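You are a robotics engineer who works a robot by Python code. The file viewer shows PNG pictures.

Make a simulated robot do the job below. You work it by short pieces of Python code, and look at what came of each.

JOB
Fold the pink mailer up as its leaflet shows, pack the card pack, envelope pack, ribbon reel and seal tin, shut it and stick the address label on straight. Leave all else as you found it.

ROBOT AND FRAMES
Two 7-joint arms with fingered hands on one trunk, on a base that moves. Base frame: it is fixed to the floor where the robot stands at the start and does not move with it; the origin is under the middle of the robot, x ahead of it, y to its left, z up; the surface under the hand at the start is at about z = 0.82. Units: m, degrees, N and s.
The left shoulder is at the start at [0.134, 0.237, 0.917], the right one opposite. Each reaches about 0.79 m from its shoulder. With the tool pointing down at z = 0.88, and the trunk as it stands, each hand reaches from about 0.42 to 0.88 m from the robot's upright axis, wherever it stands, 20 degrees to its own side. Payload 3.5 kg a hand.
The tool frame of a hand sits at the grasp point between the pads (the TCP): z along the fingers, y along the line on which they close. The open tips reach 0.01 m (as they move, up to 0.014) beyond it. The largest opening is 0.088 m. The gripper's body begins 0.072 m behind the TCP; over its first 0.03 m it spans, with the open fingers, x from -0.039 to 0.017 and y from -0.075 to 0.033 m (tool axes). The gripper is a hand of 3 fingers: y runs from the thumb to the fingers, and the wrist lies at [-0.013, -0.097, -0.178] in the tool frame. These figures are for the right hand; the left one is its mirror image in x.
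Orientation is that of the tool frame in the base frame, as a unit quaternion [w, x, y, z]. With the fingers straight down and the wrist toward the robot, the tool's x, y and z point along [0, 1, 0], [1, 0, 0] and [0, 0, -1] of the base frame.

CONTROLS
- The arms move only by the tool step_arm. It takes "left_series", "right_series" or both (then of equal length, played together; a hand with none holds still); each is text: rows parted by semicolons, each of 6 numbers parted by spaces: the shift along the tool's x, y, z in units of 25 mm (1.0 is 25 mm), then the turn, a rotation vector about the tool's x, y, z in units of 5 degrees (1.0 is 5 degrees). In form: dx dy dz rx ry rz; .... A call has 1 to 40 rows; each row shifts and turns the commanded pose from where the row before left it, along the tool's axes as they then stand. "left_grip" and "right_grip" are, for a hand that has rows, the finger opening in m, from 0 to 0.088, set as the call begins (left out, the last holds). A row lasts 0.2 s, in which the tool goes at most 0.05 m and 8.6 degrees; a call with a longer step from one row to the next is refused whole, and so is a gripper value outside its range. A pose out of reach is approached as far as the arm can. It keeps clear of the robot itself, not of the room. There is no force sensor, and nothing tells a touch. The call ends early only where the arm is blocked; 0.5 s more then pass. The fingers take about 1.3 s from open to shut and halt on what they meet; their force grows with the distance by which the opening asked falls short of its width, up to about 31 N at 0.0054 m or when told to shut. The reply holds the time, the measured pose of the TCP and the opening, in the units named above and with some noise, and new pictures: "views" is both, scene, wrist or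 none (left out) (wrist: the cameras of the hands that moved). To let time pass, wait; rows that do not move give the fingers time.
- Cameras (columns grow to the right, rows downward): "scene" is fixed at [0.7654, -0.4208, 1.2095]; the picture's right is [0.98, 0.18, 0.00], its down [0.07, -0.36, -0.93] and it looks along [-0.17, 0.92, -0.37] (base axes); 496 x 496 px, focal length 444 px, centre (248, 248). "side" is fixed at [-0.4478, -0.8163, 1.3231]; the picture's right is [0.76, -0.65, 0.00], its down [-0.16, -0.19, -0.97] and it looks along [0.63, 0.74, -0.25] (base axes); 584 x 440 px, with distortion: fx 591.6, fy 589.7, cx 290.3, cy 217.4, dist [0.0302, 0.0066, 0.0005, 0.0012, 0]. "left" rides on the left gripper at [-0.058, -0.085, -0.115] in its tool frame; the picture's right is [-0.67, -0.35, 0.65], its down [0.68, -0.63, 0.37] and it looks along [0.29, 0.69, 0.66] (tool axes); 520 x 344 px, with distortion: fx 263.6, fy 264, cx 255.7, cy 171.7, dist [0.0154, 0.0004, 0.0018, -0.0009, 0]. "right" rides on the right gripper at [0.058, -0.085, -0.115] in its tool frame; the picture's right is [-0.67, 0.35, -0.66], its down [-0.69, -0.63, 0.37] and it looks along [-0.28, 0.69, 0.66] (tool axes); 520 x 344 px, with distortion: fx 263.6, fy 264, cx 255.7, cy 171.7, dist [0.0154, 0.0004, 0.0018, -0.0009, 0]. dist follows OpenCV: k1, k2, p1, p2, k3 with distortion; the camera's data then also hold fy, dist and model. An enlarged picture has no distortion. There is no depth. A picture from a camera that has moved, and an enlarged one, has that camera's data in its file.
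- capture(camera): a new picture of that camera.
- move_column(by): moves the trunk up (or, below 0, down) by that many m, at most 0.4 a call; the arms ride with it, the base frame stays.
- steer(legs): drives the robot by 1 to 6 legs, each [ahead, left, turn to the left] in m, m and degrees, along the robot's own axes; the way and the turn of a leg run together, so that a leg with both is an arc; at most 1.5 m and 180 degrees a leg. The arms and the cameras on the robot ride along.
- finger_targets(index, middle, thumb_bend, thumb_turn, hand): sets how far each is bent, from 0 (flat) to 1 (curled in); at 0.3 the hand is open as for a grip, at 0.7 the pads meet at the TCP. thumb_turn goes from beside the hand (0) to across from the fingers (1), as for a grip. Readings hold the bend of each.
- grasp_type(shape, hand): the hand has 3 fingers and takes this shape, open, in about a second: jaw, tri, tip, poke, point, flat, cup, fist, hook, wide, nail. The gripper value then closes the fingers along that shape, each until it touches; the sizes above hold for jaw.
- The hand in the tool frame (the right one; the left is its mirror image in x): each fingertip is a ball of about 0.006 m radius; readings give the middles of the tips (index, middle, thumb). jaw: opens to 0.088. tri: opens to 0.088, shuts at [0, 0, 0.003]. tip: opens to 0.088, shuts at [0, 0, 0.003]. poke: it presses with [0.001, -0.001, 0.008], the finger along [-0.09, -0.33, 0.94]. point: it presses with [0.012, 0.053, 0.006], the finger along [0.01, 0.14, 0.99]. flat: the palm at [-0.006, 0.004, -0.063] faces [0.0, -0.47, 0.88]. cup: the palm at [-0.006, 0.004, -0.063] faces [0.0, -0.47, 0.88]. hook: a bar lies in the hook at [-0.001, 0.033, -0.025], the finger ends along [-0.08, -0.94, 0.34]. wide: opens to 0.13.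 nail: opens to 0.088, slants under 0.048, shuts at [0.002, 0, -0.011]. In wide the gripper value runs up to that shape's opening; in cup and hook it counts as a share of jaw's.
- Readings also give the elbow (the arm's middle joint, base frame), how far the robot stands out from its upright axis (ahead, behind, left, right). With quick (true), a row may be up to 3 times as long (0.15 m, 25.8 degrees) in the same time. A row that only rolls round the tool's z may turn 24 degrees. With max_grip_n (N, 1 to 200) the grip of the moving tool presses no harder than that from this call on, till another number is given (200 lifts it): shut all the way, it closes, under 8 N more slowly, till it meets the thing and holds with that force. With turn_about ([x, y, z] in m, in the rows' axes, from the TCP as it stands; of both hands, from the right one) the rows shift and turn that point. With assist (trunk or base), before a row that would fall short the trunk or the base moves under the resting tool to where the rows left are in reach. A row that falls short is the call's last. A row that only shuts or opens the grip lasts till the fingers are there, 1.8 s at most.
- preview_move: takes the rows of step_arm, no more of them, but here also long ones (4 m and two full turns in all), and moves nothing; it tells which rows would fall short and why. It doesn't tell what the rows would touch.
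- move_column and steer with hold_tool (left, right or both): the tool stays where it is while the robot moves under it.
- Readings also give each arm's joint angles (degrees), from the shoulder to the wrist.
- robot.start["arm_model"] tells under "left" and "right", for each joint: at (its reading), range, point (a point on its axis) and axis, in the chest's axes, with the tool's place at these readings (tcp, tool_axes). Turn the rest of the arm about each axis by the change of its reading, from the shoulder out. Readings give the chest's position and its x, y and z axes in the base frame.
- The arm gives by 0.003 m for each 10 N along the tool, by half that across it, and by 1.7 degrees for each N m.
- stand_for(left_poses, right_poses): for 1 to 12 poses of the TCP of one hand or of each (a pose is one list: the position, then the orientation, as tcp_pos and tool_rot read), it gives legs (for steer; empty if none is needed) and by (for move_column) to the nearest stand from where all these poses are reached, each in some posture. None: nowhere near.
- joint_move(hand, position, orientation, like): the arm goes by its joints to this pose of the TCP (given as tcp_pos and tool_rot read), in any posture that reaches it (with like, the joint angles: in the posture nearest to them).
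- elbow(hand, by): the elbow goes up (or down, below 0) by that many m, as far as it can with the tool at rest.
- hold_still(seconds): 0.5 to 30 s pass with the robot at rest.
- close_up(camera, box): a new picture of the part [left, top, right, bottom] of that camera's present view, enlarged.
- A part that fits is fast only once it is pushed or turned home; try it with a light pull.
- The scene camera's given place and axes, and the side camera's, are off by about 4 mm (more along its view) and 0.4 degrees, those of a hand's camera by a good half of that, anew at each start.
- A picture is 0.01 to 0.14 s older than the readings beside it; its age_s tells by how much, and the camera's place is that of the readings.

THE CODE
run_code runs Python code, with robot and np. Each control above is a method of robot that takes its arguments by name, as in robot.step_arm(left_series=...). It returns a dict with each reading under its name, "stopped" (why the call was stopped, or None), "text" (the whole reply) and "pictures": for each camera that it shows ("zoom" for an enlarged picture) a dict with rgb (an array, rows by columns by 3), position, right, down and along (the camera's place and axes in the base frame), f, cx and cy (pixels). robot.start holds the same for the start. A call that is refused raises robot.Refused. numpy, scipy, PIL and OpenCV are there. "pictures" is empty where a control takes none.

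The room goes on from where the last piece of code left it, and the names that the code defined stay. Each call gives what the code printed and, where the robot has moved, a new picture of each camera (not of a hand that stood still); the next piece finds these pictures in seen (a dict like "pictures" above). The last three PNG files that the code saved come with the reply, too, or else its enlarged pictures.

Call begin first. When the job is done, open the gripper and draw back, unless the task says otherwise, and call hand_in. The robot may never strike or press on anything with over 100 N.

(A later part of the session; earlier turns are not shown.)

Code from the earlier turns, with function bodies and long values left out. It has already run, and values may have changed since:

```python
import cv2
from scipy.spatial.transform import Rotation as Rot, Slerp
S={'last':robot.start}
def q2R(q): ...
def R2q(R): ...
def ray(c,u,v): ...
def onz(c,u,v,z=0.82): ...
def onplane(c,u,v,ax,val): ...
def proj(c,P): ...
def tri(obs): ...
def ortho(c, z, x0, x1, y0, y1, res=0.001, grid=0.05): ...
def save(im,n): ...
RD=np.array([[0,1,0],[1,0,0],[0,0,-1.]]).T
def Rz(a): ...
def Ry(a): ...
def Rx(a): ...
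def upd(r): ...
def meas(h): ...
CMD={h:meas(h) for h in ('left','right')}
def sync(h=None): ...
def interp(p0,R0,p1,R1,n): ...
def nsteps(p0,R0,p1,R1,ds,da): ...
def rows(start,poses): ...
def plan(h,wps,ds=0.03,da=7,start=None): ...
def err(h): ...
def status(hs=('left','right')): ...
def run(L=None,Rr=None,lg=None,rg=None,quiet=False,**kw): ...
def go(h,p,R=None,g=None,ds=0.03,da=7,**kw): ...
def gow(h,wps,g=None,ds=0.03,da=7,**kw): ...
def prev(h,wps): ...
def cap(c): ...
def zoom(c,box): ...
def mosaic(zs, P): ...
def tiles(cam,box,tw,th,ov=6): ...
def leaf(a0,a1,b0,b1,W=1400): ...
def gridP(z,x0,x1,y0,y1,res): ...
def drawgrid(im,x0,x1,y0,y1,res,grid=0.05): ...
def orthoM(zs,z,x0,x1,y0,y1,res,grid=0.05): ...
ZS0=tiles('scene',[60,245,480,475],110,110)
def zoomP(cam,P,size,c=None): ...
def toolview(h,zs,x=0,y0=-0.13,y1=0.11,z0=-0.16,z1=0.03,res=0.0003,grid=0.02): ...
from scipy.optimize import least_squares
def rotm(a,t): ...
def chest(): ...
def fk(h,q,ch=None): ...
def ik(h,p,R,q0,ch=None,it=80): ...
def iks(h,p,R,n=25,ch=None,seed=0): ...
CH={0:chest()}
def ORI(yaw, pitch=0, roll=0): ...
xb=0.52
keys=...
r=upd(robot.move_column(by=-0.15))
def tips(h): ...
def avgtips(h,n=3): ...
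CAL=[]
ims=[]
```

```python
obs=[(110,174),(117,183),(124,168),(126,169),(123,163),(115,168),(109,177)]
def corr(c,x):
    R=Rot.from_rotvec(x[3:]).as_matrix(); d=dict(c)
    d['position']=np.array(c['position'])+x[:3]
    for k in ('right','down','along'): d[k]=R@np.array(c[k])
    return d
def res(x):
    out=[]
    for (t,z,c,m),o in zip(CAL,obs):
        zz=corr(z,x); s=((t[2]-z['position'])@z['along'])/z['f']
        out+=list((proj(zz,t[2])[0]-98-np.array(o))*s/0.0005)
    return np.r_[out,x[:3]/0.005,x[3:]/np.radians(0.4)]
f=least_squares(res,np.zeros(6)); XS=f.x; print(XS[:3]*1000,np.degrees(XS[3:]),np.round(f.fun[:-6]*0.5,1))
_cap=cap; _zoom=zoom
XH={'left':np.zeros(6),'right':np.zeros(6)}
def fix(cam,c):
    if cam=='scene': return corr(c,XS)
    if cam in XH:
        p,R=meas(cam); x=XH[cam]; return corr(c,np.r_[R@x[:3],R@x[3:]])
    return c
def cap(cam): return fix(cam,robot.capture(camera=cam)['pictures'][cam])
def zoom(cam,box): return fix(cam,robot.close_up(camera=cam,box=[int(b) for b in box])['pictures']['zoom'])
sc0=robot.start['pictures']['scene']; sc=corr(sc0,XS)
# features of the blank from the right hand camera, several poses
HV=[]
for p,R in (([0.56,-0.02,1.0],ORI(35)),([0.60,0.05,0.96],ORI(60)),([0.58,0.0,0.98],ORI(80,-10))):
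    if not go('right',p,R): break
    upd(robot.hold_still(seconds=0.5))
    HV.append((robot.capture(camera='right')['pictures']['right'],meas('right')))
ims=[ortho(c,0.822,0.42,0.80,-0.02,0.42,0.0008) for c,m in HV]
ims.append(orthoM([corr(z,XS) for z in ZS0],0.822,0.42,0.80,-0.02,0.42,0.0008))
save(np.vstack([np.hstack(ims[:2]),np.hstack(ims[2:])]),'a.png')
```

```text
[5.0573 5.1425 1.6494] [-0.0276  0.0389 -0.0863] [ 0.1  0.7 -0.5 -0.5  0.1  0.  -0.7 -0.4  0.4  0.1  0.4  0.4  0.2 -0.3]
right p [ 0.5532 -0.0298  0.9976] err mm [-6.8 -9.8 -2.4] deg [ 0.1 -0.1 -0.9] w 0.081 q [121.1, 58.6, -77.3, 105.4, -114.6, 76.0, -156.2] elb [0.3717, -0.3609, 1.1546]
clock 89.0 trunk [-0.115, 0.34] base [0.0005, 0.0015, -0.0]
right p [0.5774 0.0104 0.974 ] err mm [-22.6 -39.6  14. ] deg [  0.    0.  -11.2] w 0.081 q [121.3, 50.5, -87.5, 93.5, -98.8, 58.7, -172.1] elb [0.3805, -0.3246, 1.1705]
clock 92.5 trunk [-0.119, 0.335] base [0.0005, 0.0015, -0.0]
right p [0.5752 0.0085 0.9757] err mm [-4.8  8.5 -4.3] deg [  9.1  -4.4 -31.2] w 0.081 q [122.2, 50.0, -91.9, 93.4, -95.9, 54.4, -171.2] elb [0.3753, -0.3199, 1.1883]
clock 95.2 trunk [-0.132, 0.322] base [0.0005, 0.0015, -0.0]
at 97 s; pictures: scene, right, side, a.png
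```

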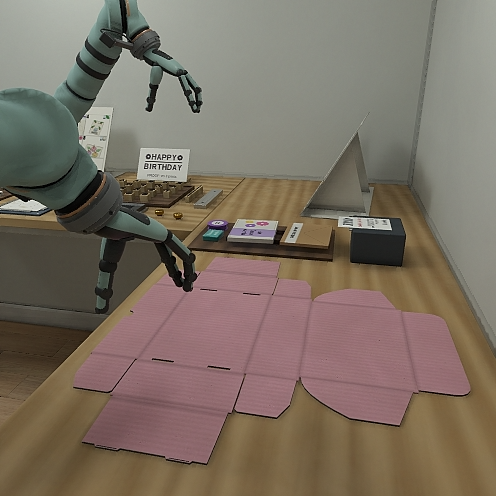

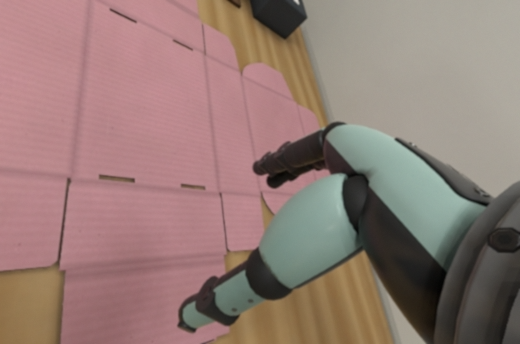

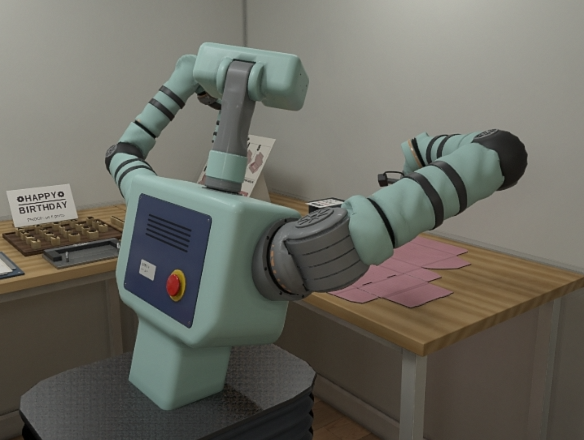

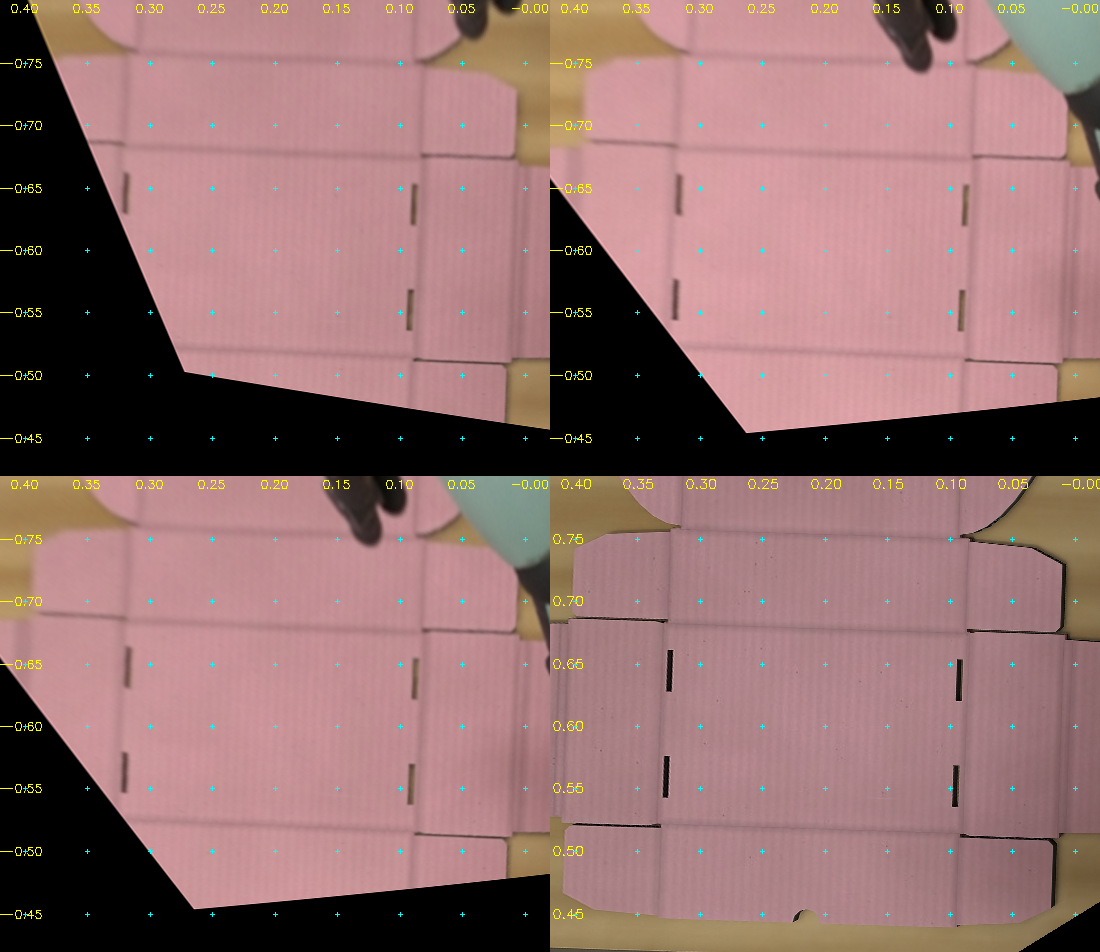

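```python
def run(L=None,Rr=None,lg=None,rg=None,quiet=False,**kw):
    n=max(len(L or []),len(Rr or []))
    if L: L=L+[L[-1]]*(n-len(L))
    if Rr: Rr=Rr+[Rr[-1]]*(n-len(Rr))
    hs=[h for h,x in (('left',L),('right',Rr)) if x]
    for i in range(0,n,40):
        a=dict(kw)
        if L:
            a['left_series']=rows(CMD['left'],L[i:i+40])
            if lg is not None and i==0: a['left_grip']=lg
        if Rr:
            a['right_series']=rows(CMD['right'],Rr[i:i+40])
            if rg is not None and i==0: a['right_grip']=rg
        r=upd(robot.step_arm(**a))
        if L: CMD['left']=L[i:i+40][-1]
        if Rr: CMD['right']=Rr[i:i+40][-1]
        head=r['text'].split('clock:')[0].strip()
        bad=any(np.linalg.norm(err(h)[0])>0.012 or np.linalg.norm(err(h)[1])>5 for h in hs)
        if head: print('TEXT:',head[:500])
        if r['stopped'] or bad or 'short' in head:
            print('STOPPED:',r['stopped']); status()
            for h in hs: sync(h)
            return False
    if not quiet: status(hs)
    return True
print(S['last']['text'][:300]); print(S['last'].keys())
sync()
for h,p,R in (('right',[0.56,-0.15,1.02],ORI(45)),('left',[0.56,0.30,1.02],ORI(-45))):
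    s=iks(h,p,R,40); print(h)
    for m,q,e in s[:14]: print('   ',int(m),np.round(q),np.round(e,2))
```

```text
clock: 95.9
left_tcp_pos: [0.4493, 0.4996, 1.1424]
left_tool_rot: [-0.001, 0.707, 0.707, 0.0]
left_width: 0.0875
left_shape: jaw
left_bend: [0.3, 0.3, 0.3, 0.97]
left_fingertips: [[-0.0055, 0.0487, 0.0025], [0.0088, 0.0501, 0.0027], [0.0008, -0.0497, 0.0005]]
left_joint angles: [35.6, 97.1, 28.5, 89
dict_keys(['stopped', 'text', 'clock', 'left_tcp_pos', 'left_tool_rot', 'left_width', 'left_shape', 'left_bend', 'left_fingertips', 'left_joint angles', 'left_elbow', 'right_tcp_pos', 'right_tool_rot', 'right_width', 'right_shape', 'right_bend', 'right_fingertips', 'right_joint angles', 'right_elbow', 'trunk travel left (down, up)', 'robot x, y, heading', 'stands out', 'chest position', 'chest axes', 'pictures'])
right
    42 [  78.   53.  -22.  102.  115. -114.   48.] [ 0.36 -0.4   1.02]
    41 [  76.   47.  -16.  101.  115. -122.   51.] [ 0.37 -0.38  1.  ]
    38 [  76.   45.  -14.  101.  115. -126.   52.] [ 0.37 -0.38  0.99]
    26 [  74.   38.   -7.  101.  116. -138.   57.] [ 0.37 -0.35  0.97]
    16 [ 150.   69. -130.  102.  143.  -41.    4.] [ 0.28 -0.39  1.27]
    13 [  81.   58.  -29.  102. -131.  105.  158.] [ 0.35 -0.42  1.04]
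    12 [  82.   59.  -31.  102. -129.  103.  159.] [ 0.35 -0.42  1.05]
    9 [  86.   63.  -38.  102. -122.   96.  163.] [ 0.34 -0.43  1.07]
    7 [156. -10. 139. 102.  67.  98.  53.] [ 0.28 -0.04  1.24]
    3 [ 158.   62. -144.  102.  -39.   34.  152.] [ 0.27 -0.36  1.3 ]
    2 [  74.   27.    2.  101.  125. -162.   71.] [ 0.38 -0.3   0.95]
    1 [  75.   41.  -10.  101. -163.  133.  137.] [ 0.37 -0.36  0.98]
    1 [-48. 146.  76.  92. -75.  57. 163.] [ 0.28 -0.41  1.2 ]
    0 [ 159.   61. -146.  102.  -34.   33.  149.] [ 0.27 -0.36  1.3 ]
left
    38 [  65.   63.   -4.   94.  126. -121.   31.] [0.3  0.46 1.01]
    37 [  67.   71.  -14.   94. -123.  108.  135.] [0.29 0.48 1.03]
    36 [  68.   74.  -18.   94.  127. -104.   22.] [0.28 0.48 1.05]
    33 [  70.   77.  -23.   94. -112.   99.  139.] [0.27 0.49 1.06]
    31 [ 83.  87. -46.  95. 133. -84.  10.] [0.25 0.5  1.11]
    30 [108.  91. -80.  96. -81.  71. 142.] [0.24 0.49 1.16]
    28 [  65.   54.    4.   94.  127. -136.   39.] [0.32 0.43 0.98]
    24 [ 141.   89. -123.   95.  -64.   59.  137.] [0.23 0.47 1.21]
    21 [  65.   60.   -1.   94. -142.  125.  125.] [0.31 0.45 1.  ]
    11 [  66.   46.   11.   94.  131. -152.   49.] [0.34 0.4  0.96]
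    10 [151.  15. 136.  95.  55.  97.  41.] [0.33 0.16 1.27]
    8 [-25. 138.  36.  86. -42.  56. 126.] [0.22 0.44 1.23]
    4 [ 154.   84. -142.   95.  157.  -53.  -21.] [0.23 0.45 1.24]
    3 [ 155.   84. -143.   95.  158.  -53.  -21.] [0.23 0.45 1.24]
at 97 s; pictures: none, as the robot has not moved
```

```python
def jm(h,p,R,like=None):
    a=dict(hand=h,position=[float(v) for v in p],orientation=R2q(R))
    if like is not None: a['like']=[float(v) for v in like]
    try: r=upd(robot.joint_move(**a))
    except robot.Refused as e:
        print('REFUSED',e); return False
    head=r['text'].split('clock:')[0].strip()
    if head: print('TEXT:',head[:400])
    CMD[h]=(np.array(p,float),R); status([h])
    if r['stopped'] or np.linalg.norm(err(h)[0])>0.01: sync(h); return False
    return True
go('right',[0.56,-0.15,1.10],ORI(20))
jm('right',[0.56,-0.15,1.10],ORI(45),[80,55,-22,102,115,-110,48])
jm('left',[0.54,0.36,1.10],ORI(-45),[68,70,-14,94,126,-108,26])
```

```text
right p [ 0.5614 -0.1486  1.0998] err mm [ 1.4  1.4 -0.2] deg [-0.2 -0.   0.2] w 0.081 q [140.3, 73.5, -95.5, 100.6, -99.4, 77.7, -164.2] elb [0.2869, -0.4116, 1.2345]
clock 101.1 trunk [-0.134, 0.32] base [0.0005, 0.0015, -0.0]
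right p [ 0.5611 -0.1495  1.0994] err mm [ 1.1  0.5 -0.6] deg [0.1 0.1 0.1] w 0.081 q [103.8, 66.9, -45.9, 94.1, 129.0, -100.3, 41.5] elb [0.3424, -0.4177, 1.13]
clock 105.5 trunk [-0.134, 0.32] base [0.0005, 0.0015, -0.0]
left p [0.5396 0.3598 1.1006] err mm [-0.4 -0.2  0.6] deg [-0.1 -0.  -0.1] w 0.0875 q [77.5, 79.5, -13.2, 83.9, 143.1, -122.7, 26.2] elb [0.2699, 0.4843, 1.083]
clock 108.2 trunk [-0.134, 0.32] base [0.0005, 0.0015, -0.0]
at 108 s; pictures: scene, right, left, side
```

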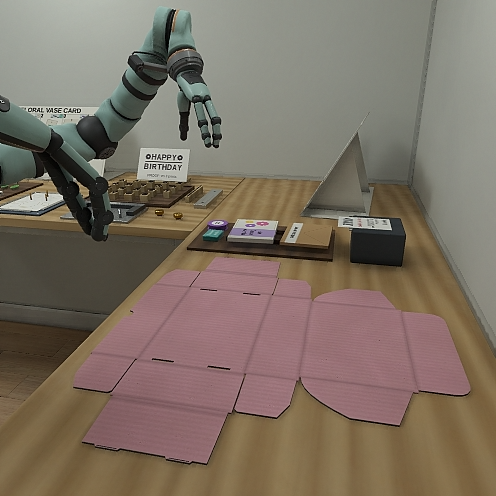

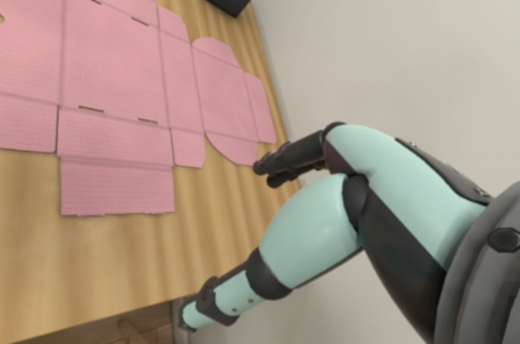

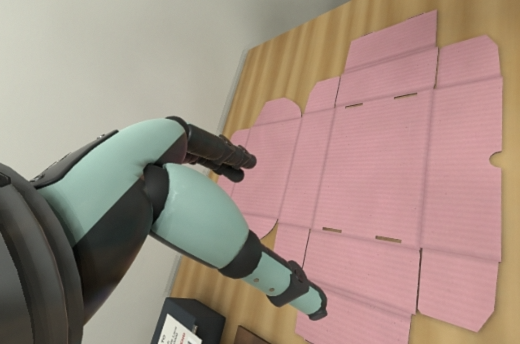

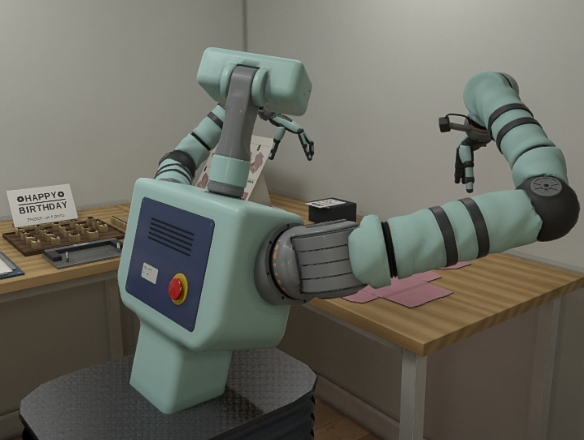

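```python
SL=np.array([[0.645,0.320,0.824],[0.560,0.323,0.824],[0.637,0.090,0.824],[0.552,0.093,0.824]])
def slot_uv(z,P):
    g=gridP(P[2],P[0]-0.026,P[0]+0.026,P[1]-0.012,P[1]+0.012,0.0002)
    im=mosaic([z],g).astype(float)
    if (im.sum(2)==0).mean()>0.02: return None
    ref=np.median(im.reshape(-1,3),0)
    if not(ref[0]>ref[1]*1.15 and ref[2]>ref[1]*0.95): return None
    d=(ref[2]-im[...,2])/ref[2]; m=(d>0.5*np.percentile(d,98)).astype(np.uint8)
    n,lab,st,ce=cv2.connectedComponentsWithStats(m)
    best=[i for i in range(1,n) if 145<st[i,3]<190 and st[i,2]<45]
    if len(best)!=1: return None
    c=ce[best[0]]; Q=np.array([P[0]+0.026-c[1]*0.0002,P[1]+0.012-c[0]*0.0002,P[2]])
    return proj(z,Q)[0],Q
OB=[]
def collect(cam):
    c=robot.capture(camera=cam)['pictures'][cam]; H,W=c['rgb'].shape[:2]; out=[]
    for i,P in enumerate(SL):
        u,v=proj(fix(cam,c),P)[0]
        if not(25<u<W-25 and 25<v<H-25): continue
        w=110; hh=w*H/W; l=min(max(u-w/2,0),W-w); t=min(max(v-hh/2,0),H-hh)
        z=robot.close_up(camera=cam,box=[int(l),int(t),int(l+w),int(t+hh)])['pictures']['zoom']
        s=slot_uv(fix(cam,z),P)
        if s is not None:
            OB.append((cam,i,{k:v for k,v in z.items() if k!='rgb'},s[0],None if cam=='scene' else meas(cam)[1])); out.append((i,np.round((s[1]-P)[:2]*1000,1).tolist()))
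    print(cam,out)
collect('scene'); collect('left'); collect('right')
for pl,Rl,pr,Rr_ in (([0.60,0.36,0.98],ORI(-45),[0.58,-0.05,1.0],ORI(50)),([0.58,0.40,0.96],ORI(-90),[0.58,0.02,0.96],ORI(90)),([0.56,0.34,1.0],ORI(-15),[0.56,0.06,1.0],ORI(20)),([0.60,0.36,1.0],ORI(-60,-20),[0.58,0.04,1.0],ORI(60,-20))):
    if not run(plan('left',[(pl,Rl)]),plan('right',[(pr,Rr_)])): break
    upd(robot.hold_still(seconds=0.5)); collect('left'); collect('right')
```

```text
scene [(0, [0.2, 0.9]), (1, [0.8, 0.7]), (2, [0.5, 0.3]), (3, [1.3, 0.1])]
left [(0, [-1.8, -3.6]), (1, [-0.2, -3.4]), (2, [-2.4, -1.0]), (3, [-0.7, -0.9])]
right [(2, [-1.1, -2.8]), (3, [0.2, -2.7])]
left p [0.5999 0.3613 0.9792] err mm [-0.1  1.3 -0.8] deg [-0.1  0.1 -0.1] w 0.0875 q [65.4, 67.7, -8.6, 81.0, 124.6, -112.2, 12.4] elb [0.298, 0.474, 1.0055]
right p [ 0.5785 -0.0493  1.0007] err mm [-1.5  0.7  0.7] deg [-0.3  0.2  0. ] w 0.081 q [98.0, 51.6, -49.8, 95.1, 111.6, -90.6, 42.2] elb [0.3892, -0.3625, 1.074]
clock 117.1 trunk [-0.128, 0.327] base [0.0005, 0.0015, -0.0]
left [(0, [0.2, -5.6]), (1, [2.0, -5.3]), (2, [-0.5, -2.8]), (3, [1.2, -2.5])]
right [(0, [-0.2, -4.5]), (2, [-0.8, -3.4]), (3, [0.2, -3.3])]
left p [0.579  0.4015 0.9594] err mm [-1.   1.5 -0.6] deg [-0.3 -0.3 -0. ] w 0.0875 q [76.9, 66.0, -18.9, 54.5, 161.8, -147.7, -17.2] elb [0.323, 0.4521, 1.0293]
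right p [0.5787 0.0199 0.959 ] err mm [-1.3 -0.1 -1. ] deg [-0.1  0.  -0.2] w 0.081 q [96.2, 33.9, -45.2, 73.9, 126.8, -98.0, -1.4] elb [0.4138, -0.2816, 1.0339]
clock 123.6 trunk [-0.128, 0.327] base [0.0005, 0.0015, -0.0]
left [(0, [-1.9, -2.4]), (1, [-0.7, -2.2]), (2, [-3.3, 0.1]), (3, [-1.6, -0.1])]
right [(0, [2.5, -6.9]), (1, [2.8, -6.6]), (2, [0.3, -4.3]), (3, [2.2, -4.2])]
left p [0.5597 0.3392 1.0004] err mm [-0.3 -0.8  0.4] deg [0.  0.  0.2] w 0.0875 q [63.0, 82.9, -12.9, 104.6, 114.9, -102.3, 52.2] elb [0.2535, 0.5067, 1.0377]
right p [0.5604 0.0607 0.999 ] err mm [ 0.4  0.7 -1. ] deg [ 0.1 -0.1 -0. ] w 0.081 q [118.0, 37.3, -67.6, 92.9, 102.7, -98.4, 93.5] elb [0.4072, -0.2635, 1.1293]
clock 131.2 trunk [-0.12, 0.334] base [0.0005, 0.0015, -0.0]
left [(0, [1.5, -5.5]), (1, [3.0, -5.2]), (2, [0.7, -3.3])]
right [(0, [-2.8, -2.7]), (2, [-3.0, 0.1]), (3, [-1.6, 0.1])]
left p [0.5989 0.3599 0.9982] err mm [-1.1 -0.1 -1.8] deg [-0.   0.3 -0.1] w 0.0875 q [90.4, 66.4, -32.7, 66.1, 142.2, -139.2, 15.1] elb [0.3473, 0.4352, 1.061]
right p [0.579  0.0404 0.9994] err mm [-1.   0.4 -0.6] deg [-0.1  0.3  0.2] w 0.081 q [116.0, 27.5, -59.2, 62.0, 128.8, -112.2, 37.9] elb [0.4157, -0.2185, 1.1086]
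clock 137.4 trunk [-0.12, 0.334] base [0.0005, 0.0015, -0.0]
left [(0, [-1.5, -4.7]), (1, [0.2, -4.5]), (2, [-2.0, -2.1])]
right [(0, [-0.7, -4.0]), (2, [-1.0, -2.5]), (3, [0.3, -2.5])]
at 142 s; pictures: scene, right, left, side, 198_zoom.png, 199_zoom.png, 200_zoom.png
```

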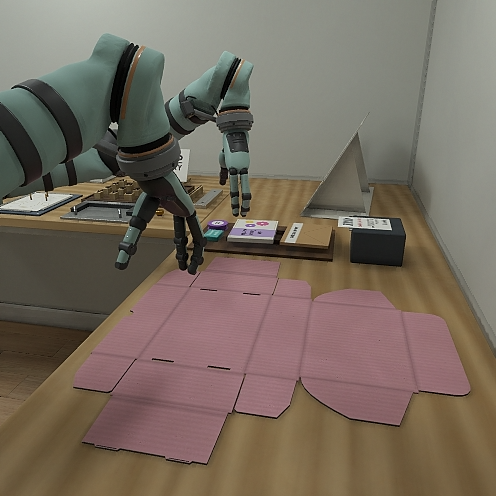

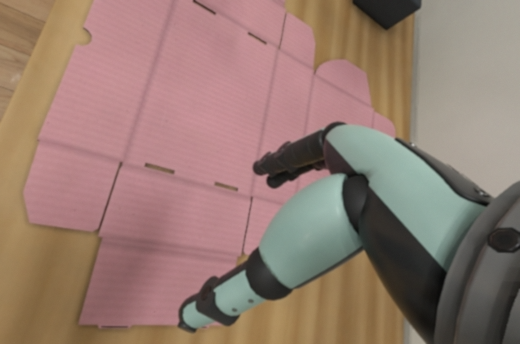

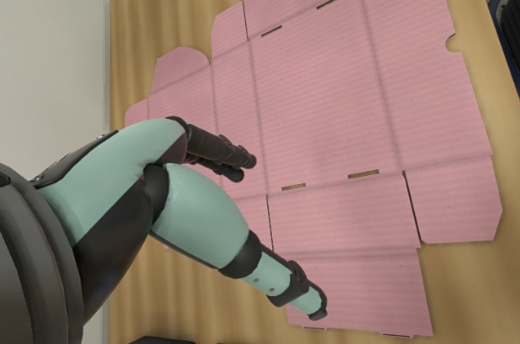

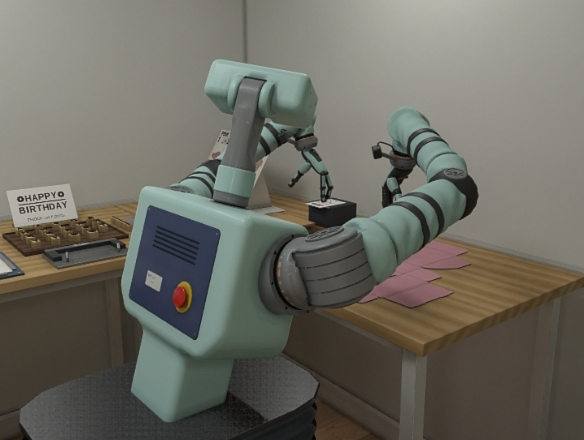

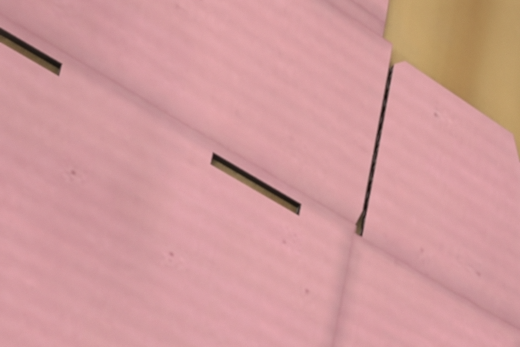

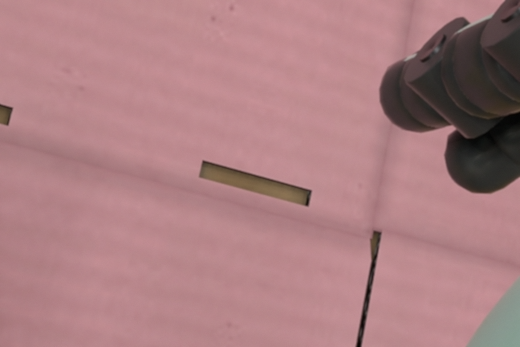

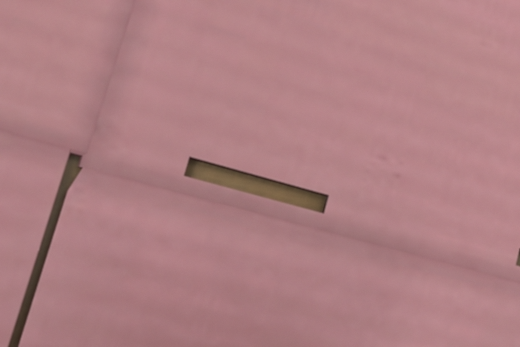

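```python
def res2(x):
    xs,xl,xr=x[:6],x[6:12],x[12:18]; P=np.c_[x[18:26].reshape(4,2),np.full(4,x[26])]
    out=list(res(xs))
    for cam,i,z,uv,R in OB:
        if cam=='scene': zz=corr(z,xs); sg=0.0003
        else:
            xx=xl if cam=='left' else xr; zz=corr(z,np.r_[R@xx[:3],R@xx[3:]]); sg=0.0008
        s=((P[i]-z['position'])@z['along'])/z['f']
        out+=list((proj(zz,P[i])[0]-uv)*s/sg)
    for xx in (xl,xr): out+=list(xx[:3]/0.0025)+list(xx[3:]/np.radians(0.25))
    return np.array(out)
f=least_squares(res2,np.r_[XS,np.zeros(12),SL[:,:2].ravel(),0.824]); x=f.x
print(np.sqrt(np.mean(f.fun**2)))
for k in range(3): print(x[6*k:6*k+3]*1000,np.degrees(x[6*k+3:6*k+6]))
print(x[18:26].reshape(4,2),x[26])
XS=x[:6].copy(); XH['left']=x[6:12].copy(); XH['right']=x[12:18].copy(); sc=corr(sc0,XS); SL0=np.c_[x[18:26].reshape(4,2),np.full(4,x[26])]
upd(robot.grasp_type(shape='nail',hand='right'))
go('right',[0.60,-0.14,0.86],ORI(70,0),g=0.045)
r=upd(robot.finger_targets(index=0.9,middle=0.93,hand='right')); print(r['right_bend'],r['right_fingertips'])
save(zoomP('scene',tips('right')[2]+[0,0,0.03],160)['rgb'],'a.png')
```

```text
0.7375777265719464
[4.0875 5.7347 2.6353] [-0.147  -0.0339 -0.1713]
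[ 3.0552 -3.1767  0.7838] [-0.375  -0.0121 -0.0682]
[-1.1413  2.9619 -0.6781] [-0.0537  0.0076 -0.2522]
[[0.6461 0.3187]
 [0.5622 0.3215]
 [0.6379 0.0899]
 [0.5541 0.0928]] 0.8242325673840285
right p [ 0.5993 -0.1413  0.8599] err mm [-0.7 -1.3 -0.1] deg [-0.3  0.2  0.1] w 0.0449 q [74.1, 53.5, -37.3, 89.8, 116.0, -88.8, 0.3] elb [0.3584, -0.4101, 0.9608]
clock 147.1 trunk [-0.12, 0.334] base [0.0005, 0.0015, -0.0]
[0.87, 0.93, 0.38, 1.0] [[0.0048, -0.0104, -0.0292], [-0.0082, -0.0111, -0.0379], [0.0002, -0.0291, -0.011]]
at 148 s; pictures: scene, right, side, a.png
```

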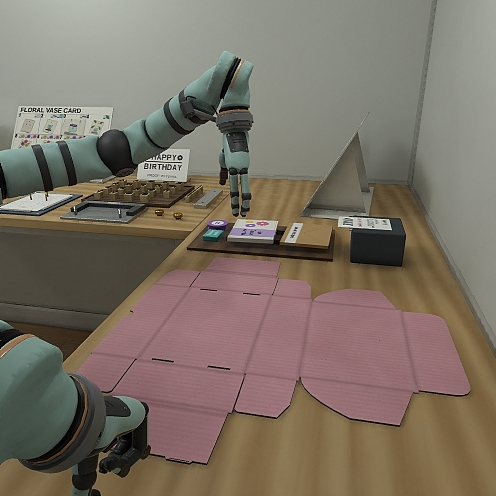

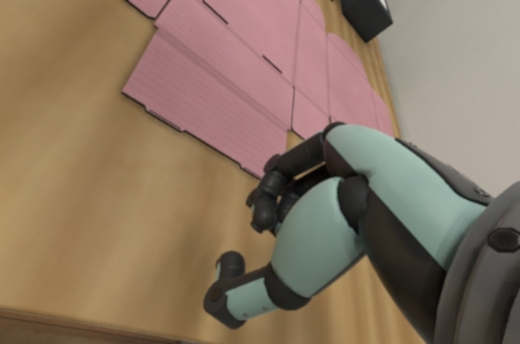

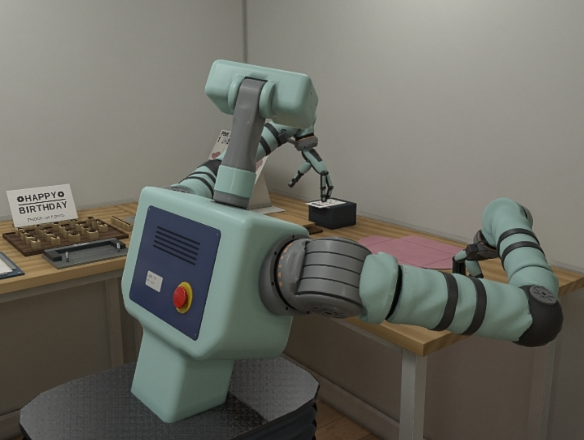

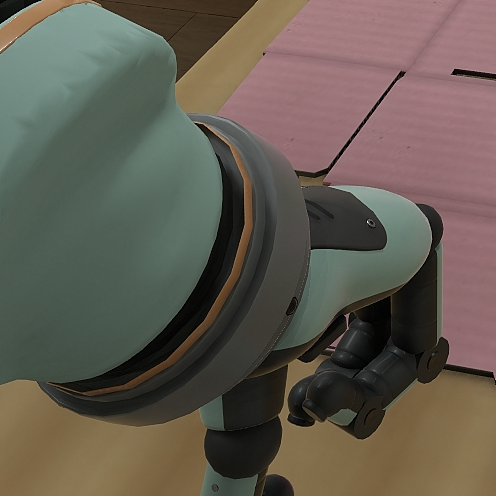

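```python
go('right',[0.60,-0.14,0.828],ds=0.01)
for z in np.arange(0.825,0.8145,-0.001):
    go('right',[0.60,-0.14,z],quiet=True)
    t=tips('right')[2]; e=err('right')
    print('%.3f'%z,np.round(e[0]*1000,1),'thumb z %.4f'%t[2],S['last']['right_fingertips'][2],S['last']['right_bend'])
    if t[2]-(z+0.011)>0.0022: break
c=cap('right'); save(zoomP('right',tips('right')[2],110,c)['rgb'],'a.png')
```

```text
right p [ 0.6004 -0.1404  0.8286] err mm [ 0.4 -0.4  0.6] deg [-0.2  0.3  0.2] w 0.0111 q [70.9, 51.9, -37.6, 89.2, 112.6, -86.0, -2.5] elb [0.3523, -0.406, 0.9437]
clock 149.6 trunk [-0.12, 0.334] base [0.0005, 0.0015, -0.0]
0.825 [ 0.5  0.9 -0.4] thumb z 0.8358 [0.0002, -0.0291, -0.011] [0.9, 0.93, 0.38, 1.0]
0.824 [0.6 0.7 0.3] thumb z 0.8355 [0.0002, -0.0291, -0.011] [0.9, 0.93, 0.38, 1.0]
0.823 [0.5 0.9 0. ] thumb z 0.8342 [0.0002, -0.0291, -0.011] [0.9, 0.93, 0.38, 1.0]
0.822 [ 1.8 -0.2 -0.2] thumb z 0.8330 [0.0002, -0.0291, -0.011] [0.9, 0.93, 0.38, 1.0]
0.821 [ 1.  -1.2  0.3] thumb z 0.8325 [0.0002, -0.0291, -0.011] [0.9, 0.93, 0.38, 1.0]
0.820 [-0.8 -0.6 -1.3] thumb z 0.8299 [0.0002, -0.0291, -0.011] [0.9, 0.93, 0.38, 1.0]
0.819 [ 0.1  0.3 -0.6] thumb z 0.8296 [0.0002, -0.0291, -0.011] [0.9, 0.93, 0.38, 1.0]
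0.818 [0.6 0.  0.4] thumb z 0.8296 [0.0002, -0.0291, -0.011] [0.9, 0.93, 0.38, 1.0]
0.817 [ 0.9 -0.9 -0.3] thumb z 0.8279 [0.0002, -0.0291, -0.011] [0.9, 0.93, 0.38, 1.0]
0.816 [ 1.5  0.5 -0.9] thumb z 0.8263 [0.0002, -0.0291, -0.011] [0.9, 0.93, 0.38, 1.0]
0.815 [1.6 0.6 0. ] thumb z 0.8262 [0.0002, -0.0291, -0.011] [0.9, 0.93, 0.38, 1.0]
at 155 s; pictures: scene, right, side, a.png
```

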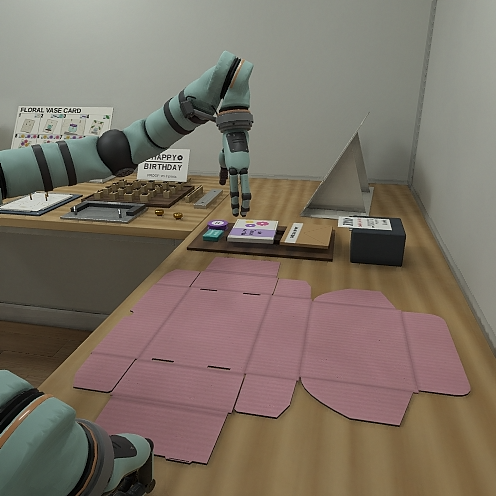

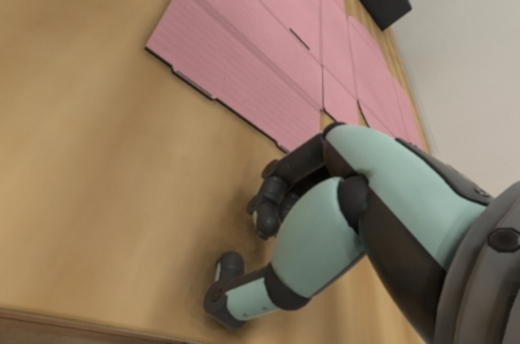

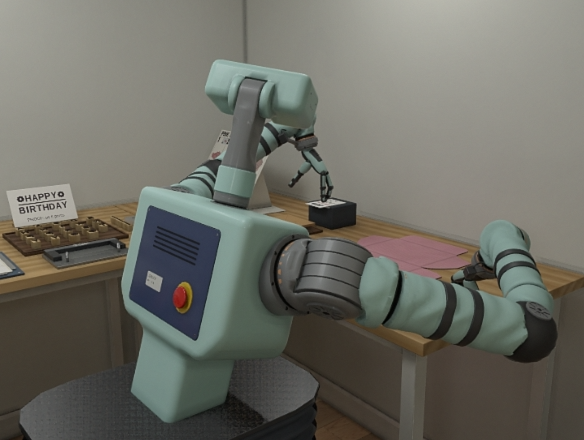

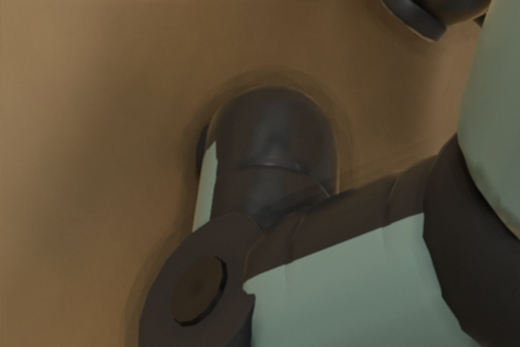

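```python
for z in np.arange(0.814,0.8085,-0.001):
    go('right',[0.60,-0.14,z],quiet=True)
    t=tips('right')[2]; e=err('right')
    print('%.3f'%z,np.round(e[0]*1000,1),np.round(e[1],1),'thumb z %.4f'%t[2],S['last']['right_fingertips'][2],S['last']['right_bend'])
    if t[2]-(z+0.011)>0.0022: break
c=cap('right'); save(zoomP('right',tips('right')[2],110,c)['rgb'],'a.png')
```

```text
0.814 [1.1 0.5 0.8] [-0.4  0.2  0.2] thumb z 0.8270 [0.0004, -0.0286, -0.012] [0.9, 0.93, 0.38, 1.0]
0.813 [1.1 0.5 1.8] [-0.4  0.2  0.2] thumb z 0.8270 [0.0004, -0.0286, -0.012] [0.9, 0.93, 0.38, 1.0]
at 156 s; pictures: scene, side, a.png
```

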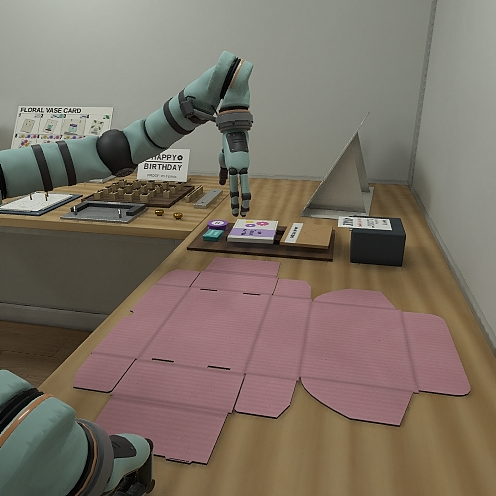

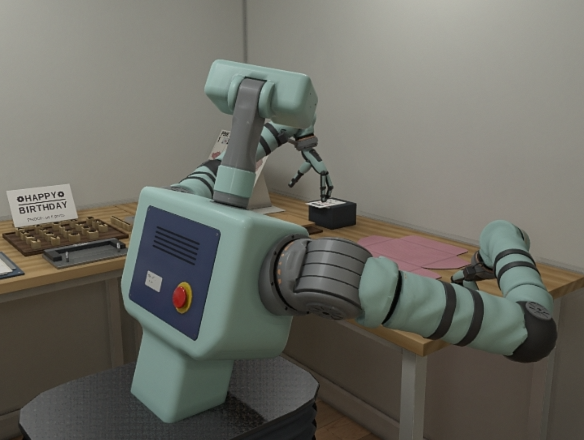

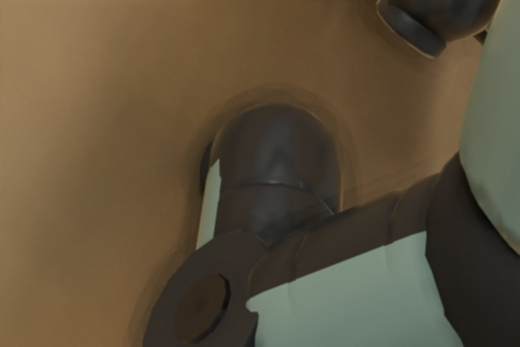

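```python
go('right',[0.58,-0.14,0.90],ds=0.02,quiet=True)
go('right',[0.52,-0.10,1.0],ORI(50),quiet=True)
c0=SL0.mean(0); a0=np.degrees(np.arctan2(-((SL0[0]+SL0[1]-SL0[2]-SL0[3])[0]),(SL0[0]+SL0[1]-SL0[2]-SL0[3])[1])); print(c0,a0)
go('left',[c0[0],c0[1]+0.02,0.86],ORI(-50))
go('left',[c0[0],c0[1]+0.02,0.836],ds=0.01)
for z in np.arange(0.833,0.8265,-0.001):
    go('left',[c0[0],c0[1]+0.02,z],quiet=True)
    t=tips('left'); e=err('left')
    print('%.3f'%z,np.round(e[0]*1000,1),np.round(e[1],1),t[:,2],S['last']['left_fingertips'],S['last']['left_bend'])
```

```text
[0.6001 0.2057 0.8242] -2.0301771425382786
left p [0.5995 0.2247 0.8583] err mm [-0.6 -1.  -1.7] deg [ 0.3 -0.  -0.1] w 0.0875 q [58.6, 52.3, -14.5, 96.7, 104.6, -100.8, 17.5] elb [0.3183, 0.4265, 0.9121]
clock 160.4 trunk [-0.12, 0.334] base [0.0005, 0.0015, -0.0]
left p [0.5995 0.2246 0.8344] err mm [-0.6 -1.1 -1.6] deg [ 0.1  0.1 -0. ] w 0.0875 q [55.8, 50.9, -14.4, 96.5, 101.8, -98.5, 14.9] elb [0.3103, 0.4279, 0.8952]
clock 161.5 trunk [-0.12, 0.334] base [0.0005, 0.0015, -0.0]
0.833 [-1.2  0.1  0.3] [ 0.1  0.  -0. ] [0.8307 0.8305 0.8329] [[-0.0055, 0.0487, 0.0025], [0.0088, 0.0501, 0.0027], [0.0008, -0.0497, 0.0005]] [0.3, 0.3, 0.3, 0.97]
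0.832 [-1.3  0.2  1. ] [ 0.  -0.1 -0.1] [0.8305 0.8304 0.8325] [[-0.0055, 0.0487, 0.0025], [0.0088, 0.0501, 0.0027], [0.0008, -0.0497, 0.0005]] [0.3, 0.3, 0.3, 0.97]
0.831 [-1.4  0.2  1.8] [-0.  -0.3 -0.1] [0.8304 0.8303 0.8321] [[-0.0055, 0.0487, 0.0025], [0.0088, 0.0501, 0.0027], [0.0008, -0.0497, 0.0005]] [0.3, 0.3, 0.3, 0.97]
0.830 [-0.8  0.   1.1] [-0.  -0.3 -0.1] [0.8287 0.8286 0.8304] [[-0.0055, 0.0487, 0.0025], [0.0088, 0.0501, 0.0027], [0.0008, -0.0497, 0.0005]] [0.3, 0.3, 0.3, 0.97]
0.829 [-0.9  0.   2. ] [-0.1 -0.5 -0. ] [0.8288 0.8287 0.8302] [[-0.0055, 0.0487, 0.0025], [0.0088, 0.0501, 0.0027], [0.0008, -0.0497, 0.0005]] [0.3, 0.3, 0.3, 0.97]
0.828 [-1.  -0.4  2.8] [-0.3 -0.7 -0.1] [0.8289 0.8291 0.8297] [[-0.0055, 0.0487, 0.0025], [0.0097, 0.0493, 0.0024], [0.0008, -0.0497, 0.0005]] [0.3, 0.3, 0.3, 0.97]
0.827 [-0.9 -0.5  3.8] [-0.5 -0.7 -0. ] [0.829  0.8291 0.8296] [[-0.0055, 0.0487, 0.0025], [0.0097, 0.0493, 0.0024], [0.0008, -0.0497, 0.0005]] [0.3, 0.3, 0.3, 0.97]
at 165 s; pictures: scene, right, left, side
```

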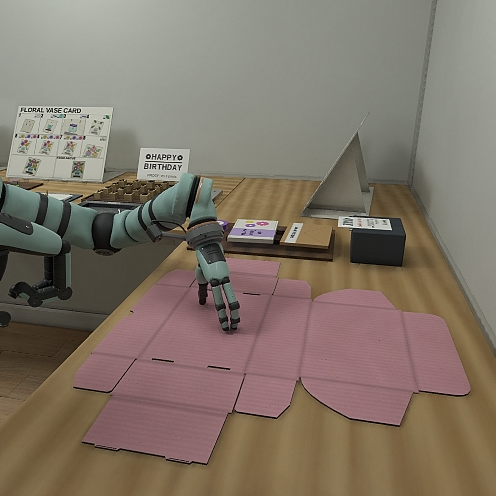

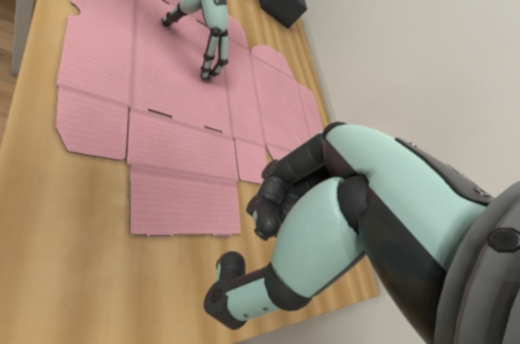

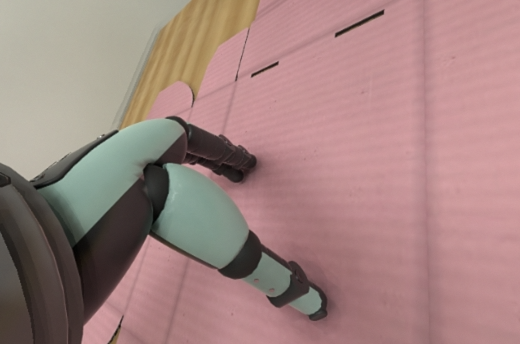

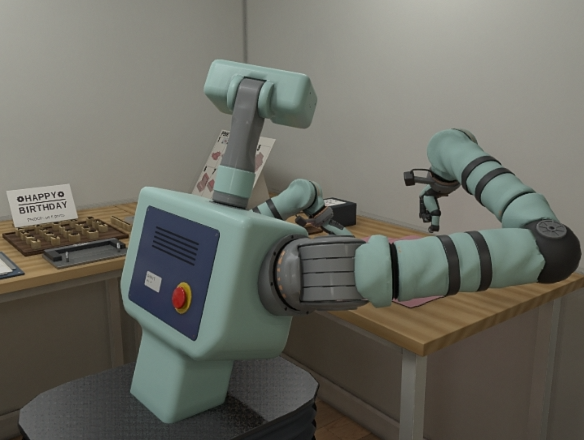

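```python
go('left',[c0[0],c0[1]+0.02,0.830],quiet=True)
r=upd(robot.elbow(hand='left',by=0.07)); status(['left'])
go('left',[c0[0],c0[1]+0.02-0.06,0.830],ORI(-48),ds=0.006)
go('left',[c0[0],c0[1]+0.02-0.06,0.87],ds=0.01)
go('left',[0.54,0.30,1.02],ORI(-45))
```

```text
left p [0.5996 0.2255 0.831 ] err mm [-0.5 -0.2  1. ] deg [-0.3 -0.5  0.1] w 0.0877 q [62.5, 64.7, -33.4, 97.0, 105.6, -77.3, 9.7] elb [0.3039, 0.4626, 0.9566]
clock 166.2 trunk [-0.12, 0.334] base [0.0005, 0.0015, -0.0]
left p [0.5997 0.1665 0.8313] err mm [-0.4  0.8  1.3] deg [-0.  -0.5  0.3] w 0.0878 q [67.6, 59.0, -38.5, 99.9, 97.4, -77.8, 22.4] elb [0.3291, 0.44, 0.9518]
clock 168.5 trunk [-0.12, 0.334] base [0.0005, 0.0015, -0.0]
left p [0.5984 0.1658 0.8691] err mm [-1.7  0.1 -0.9] deg [0.3 0.2 0.1] w 0.088 q [72.5, 60.7, -38.6, 100.0, 102.7, -82.1, 25.1] elb [0.3363, 0.4349, 0.9766]
clock 170.1 trunk [-0.12, 0.334] base [0.0005, 0.0015, -0.0]
left p [0.5392 0.3012 1.0205] err mm [-0.8  1.2  0.5] deg [-0.3 -0.2 -0.3] w 0.088 q [74.6, 87.9, -26.7, 100.6, 135.1, -93.7, 19.3] elb [0.2502, 0.5061, 1.0729]
clock 172.1 trunk [-0.12, 0.334] base [0.0005, 0.0015, -0.0]
at 172 s; pictures: scene, left, side
```

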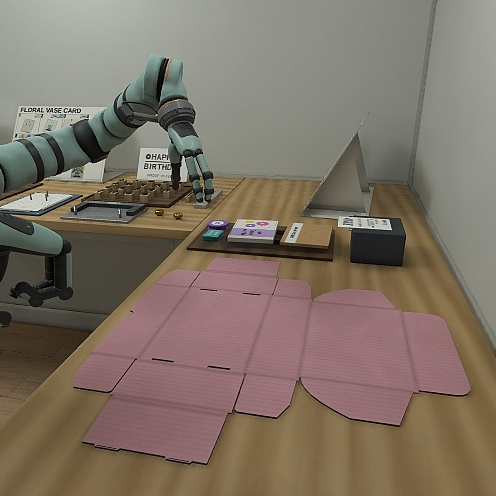

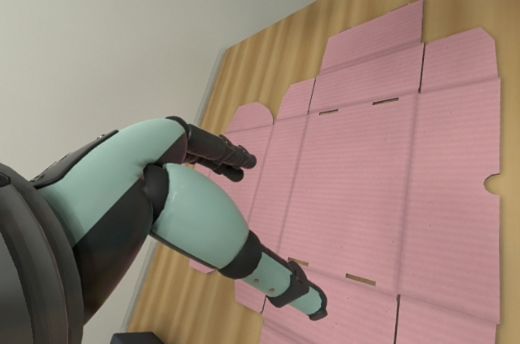

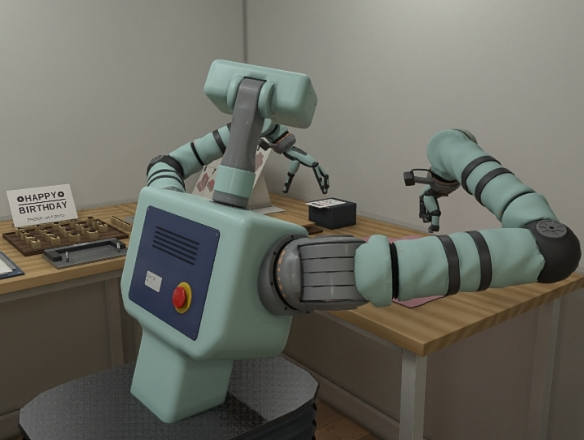

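```python
r=upd(robot.grasp_type(shape='point',hand='left')); upd(robot.hold_still(seconds=1.0)); print(S['last']['left_fingertips'])
def tipoff(h,i): return np.array(S['last'][h+'_fingertips'][i])
def at(P,R,off): return (np.array(P,float)-R@off,R)
oL=tipoff('left',0); Rl=ORI(-50,22)
gow('left',[at([0.655,0.215,0.88],Rl,oL)]); gow('left',[at([0.655,0.215,0.834],Rl,oL)],ds=0.01)
for z in np.arange(0.831,0.8245,-0.001):
    gow('left',[at([0.655,0.215,z],Rl,oL)],quiet=True)
    print('%.3f'%z,np.round(err('left')[0]*1000,1),tips('left')[0],S['last']['left_fingertips'][0])
gow('left',[at([0.655,0.195,z],Rl,oL)],ds=0.004); print(tips('left')[0])
save(zoomP('scene',tips('left')[0],120)['rgb'],'a.png')
```

```text
[[-0.0109, 0.0506, 0.002], [0.0079, -0.0061, -0.0487], [-0.0149, 0.0261, -0.0232]]
left p [0.6323 0.2575 0.8619] err mm [-0.4 -1.  -1. ] deg [-0.1  0.2 -0.2] w 0.0 q [50.6, 64.1, -18.1, 91.4, 114.2, -61.2, -15.5] elb [0.2716, 0.475, 0.9298]
clock 177.4 trunk [-0.12, 0.334] base [0.0005, 0.0015, -0.0]
left p [0.6312 0.2584 0.8162] err mm [-1.5 -0.1 -0.7] deg [-0.2  0.1  0. ] w 0.0 q [46.7, 60.4, -18.2, 89.6, 111.8, -58.4, -21.0] elb [0.2688, 0.4677, 0.9056]
clock 178.9 trunk [-0.12, 0.334] base [0.0005, 0.0015, -0.0]
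0.831 [-0.8 -0.2 -1. ] [0.6542 0.2149 0.8302] [-0.0109, 0.0506, 0.002]
0.830 [ 0.7 -0.2 -0.9] [0.6556 0.2148 0.8291] [-0.0109, 0.0506, 0.002]
0.829 [ 1.1 -0.3  0.7] [0.656  0.2147 0.8297] [-0.0109, 0.0506, 0.002]
0.828 [ 1.4 -0.1  1. ] [0.6563 0.2148 0.8289] [-0.0109, 0.0506, 0.002]
0.827 [ 0.3 -0.5 -0.9] [0.6565 0.2139 0.8291] [-0.0104, 0.0529, -0.0003]
0.826 [-0.3 -0.2 -0.5] [0.6547 0.2134 0.8276] [-0.0118, 0.0524, 0.0005]
0.825 [-0.  -1.1  0.5] [0.6551 0.2138 0.8275] [-0.0109, 0.0515, 0.0002]
left p [0.6332 0.2388 0.8082] err mm [0.5 0.3 0.3] deg [-0.2  0.2 -0. ] w 0.0808 q [47.3, 58.7, -20.0, 90.9, 107.9, -56.4, -18.9] elb [0.2697, 0.4618, 0.8971]
clock 183.9 trunk [-0.12, 0.334] base [0.0005, 0.0015, -0.0]
[0.6558 0.1938 0.8285]
at 184 s; pictures: scene, left, side, a.png
```

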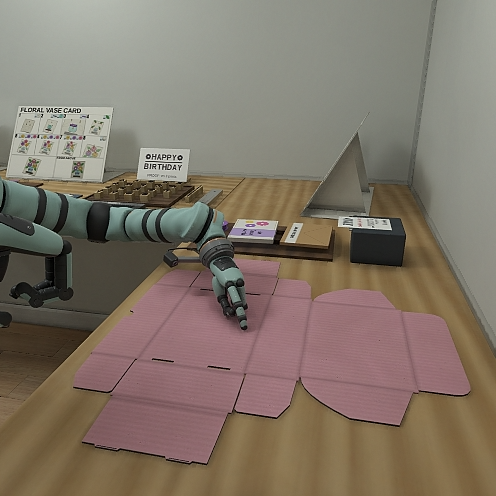

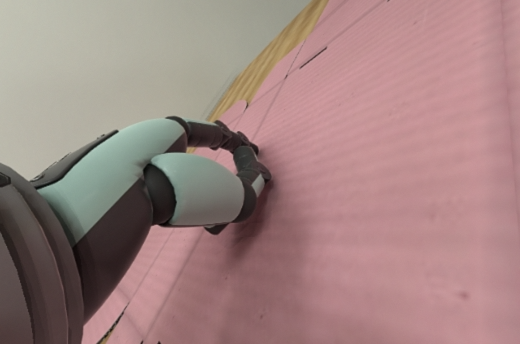

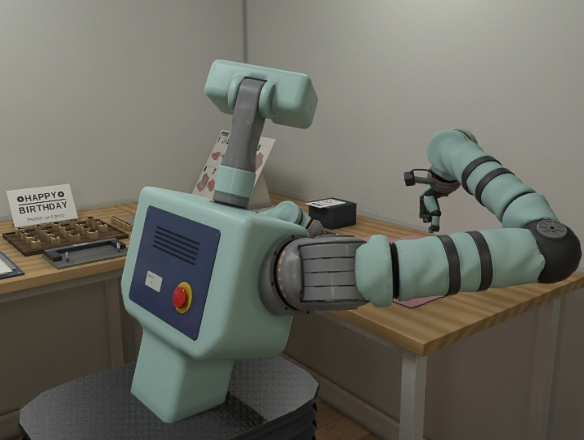

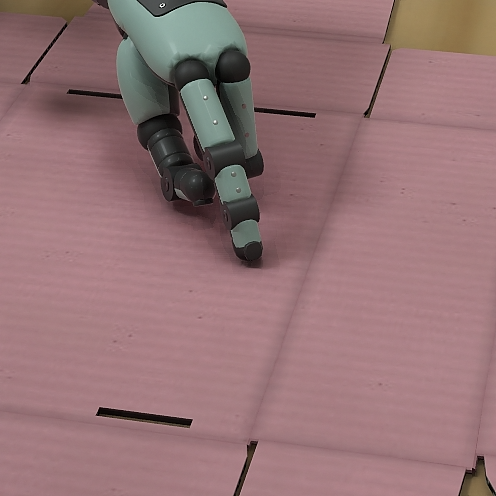

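```python
gow('left',[at([0.655,0.195,0.88],Rl,oL)],ds=0.015,quiet=True)
upd(robot.grasp_type(shape='jaw',hand='left'))
run(plan('left',[([0.52,0.20,1.04],ORI(-45))]),plan('right',[([0.52,-0.20,1.04],ORI(45))]),lg=0.088)
OB=[]; SL=SL0.copy(); collect('scene')
r=upd(robot.steer(legs=[[0,0.20,0]])); print(r['text'].split('clock:')[0],r['robot x, y, heading'],r['stands out']); sync()
upd(robot.hold_still(seconds=0.5)); OB=[]; collect('left'); collect('right'); status()
```

```text
left p [0.5203 0.1985 1.041 ] err mm [ 0.3 -1.5  1. ] deg [-0.1 -0.  -0.1] w 0.0876 q [90.4, 79.6, -36.3, 109.5, 129.9, -95.8, 40.1] elb [0.2985, 0.4763, 1.0863]
right p [ 0.5197 -0.1983  1.04  ] err mm [-0.3  1.7  0. ] deg [ 0.1 -0.   0.1] w 0.0111 q [90.8, 80.2, -37.1, 109.6, 129.8, -94.7, 39.4] elb [0.2937, -0.4786, 1.0848]
clock 188.3 trunk [-0.12, 0.334] base [0.0005, 0.0015, -0.0]
scene [(0, [0.1, 0.4]), (1, [-0.2, 0.2]), (2, [0.1, -0.2]), (3, [-0.2, -0.3])]
 [-0.0002, 0.1988, 0.0] [0.577, 0.238, 0.546, 0.548]
left [(0, [1.5, 4.8]), (1, [1.5, 5.2]), (2, [2.3, 4.6]), (3, [2.1, 5.1])]
right [(0, [1.2, 3.9]), (1, [1.0, 3.5]), (2, [1.5, 4.3]), (3, [1.5, 4.1])]
left p [0.5219 0.4022 1.0403] err mm [0. 0. 0.] deg [0. 0. 0.] w 0.0876 q [90.4, 79.6, -36.2, 109.5, 129.9, -95.7, 40.0] elb [0.3007, 0.6772, 1.0841]
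right p [0.5208 0.0029 1.0385] err mm [ 0.  -0.1  0.1] deg [0.  0.1 0. ] w 0.0111 q [90.8, 80.2, -37.1, 109.7, 129.8, -94.7, 39.4] elb [0.2918, -0.2735, 1.0884]
clock 191.0 trunk [-0.12, 0.334] base [-0.0002, 0.1986, 0.0]
at 191 s; pictures: scene, right, left, side, 276_zoom.png, 277_zoom.png, 278_zoom.png
```

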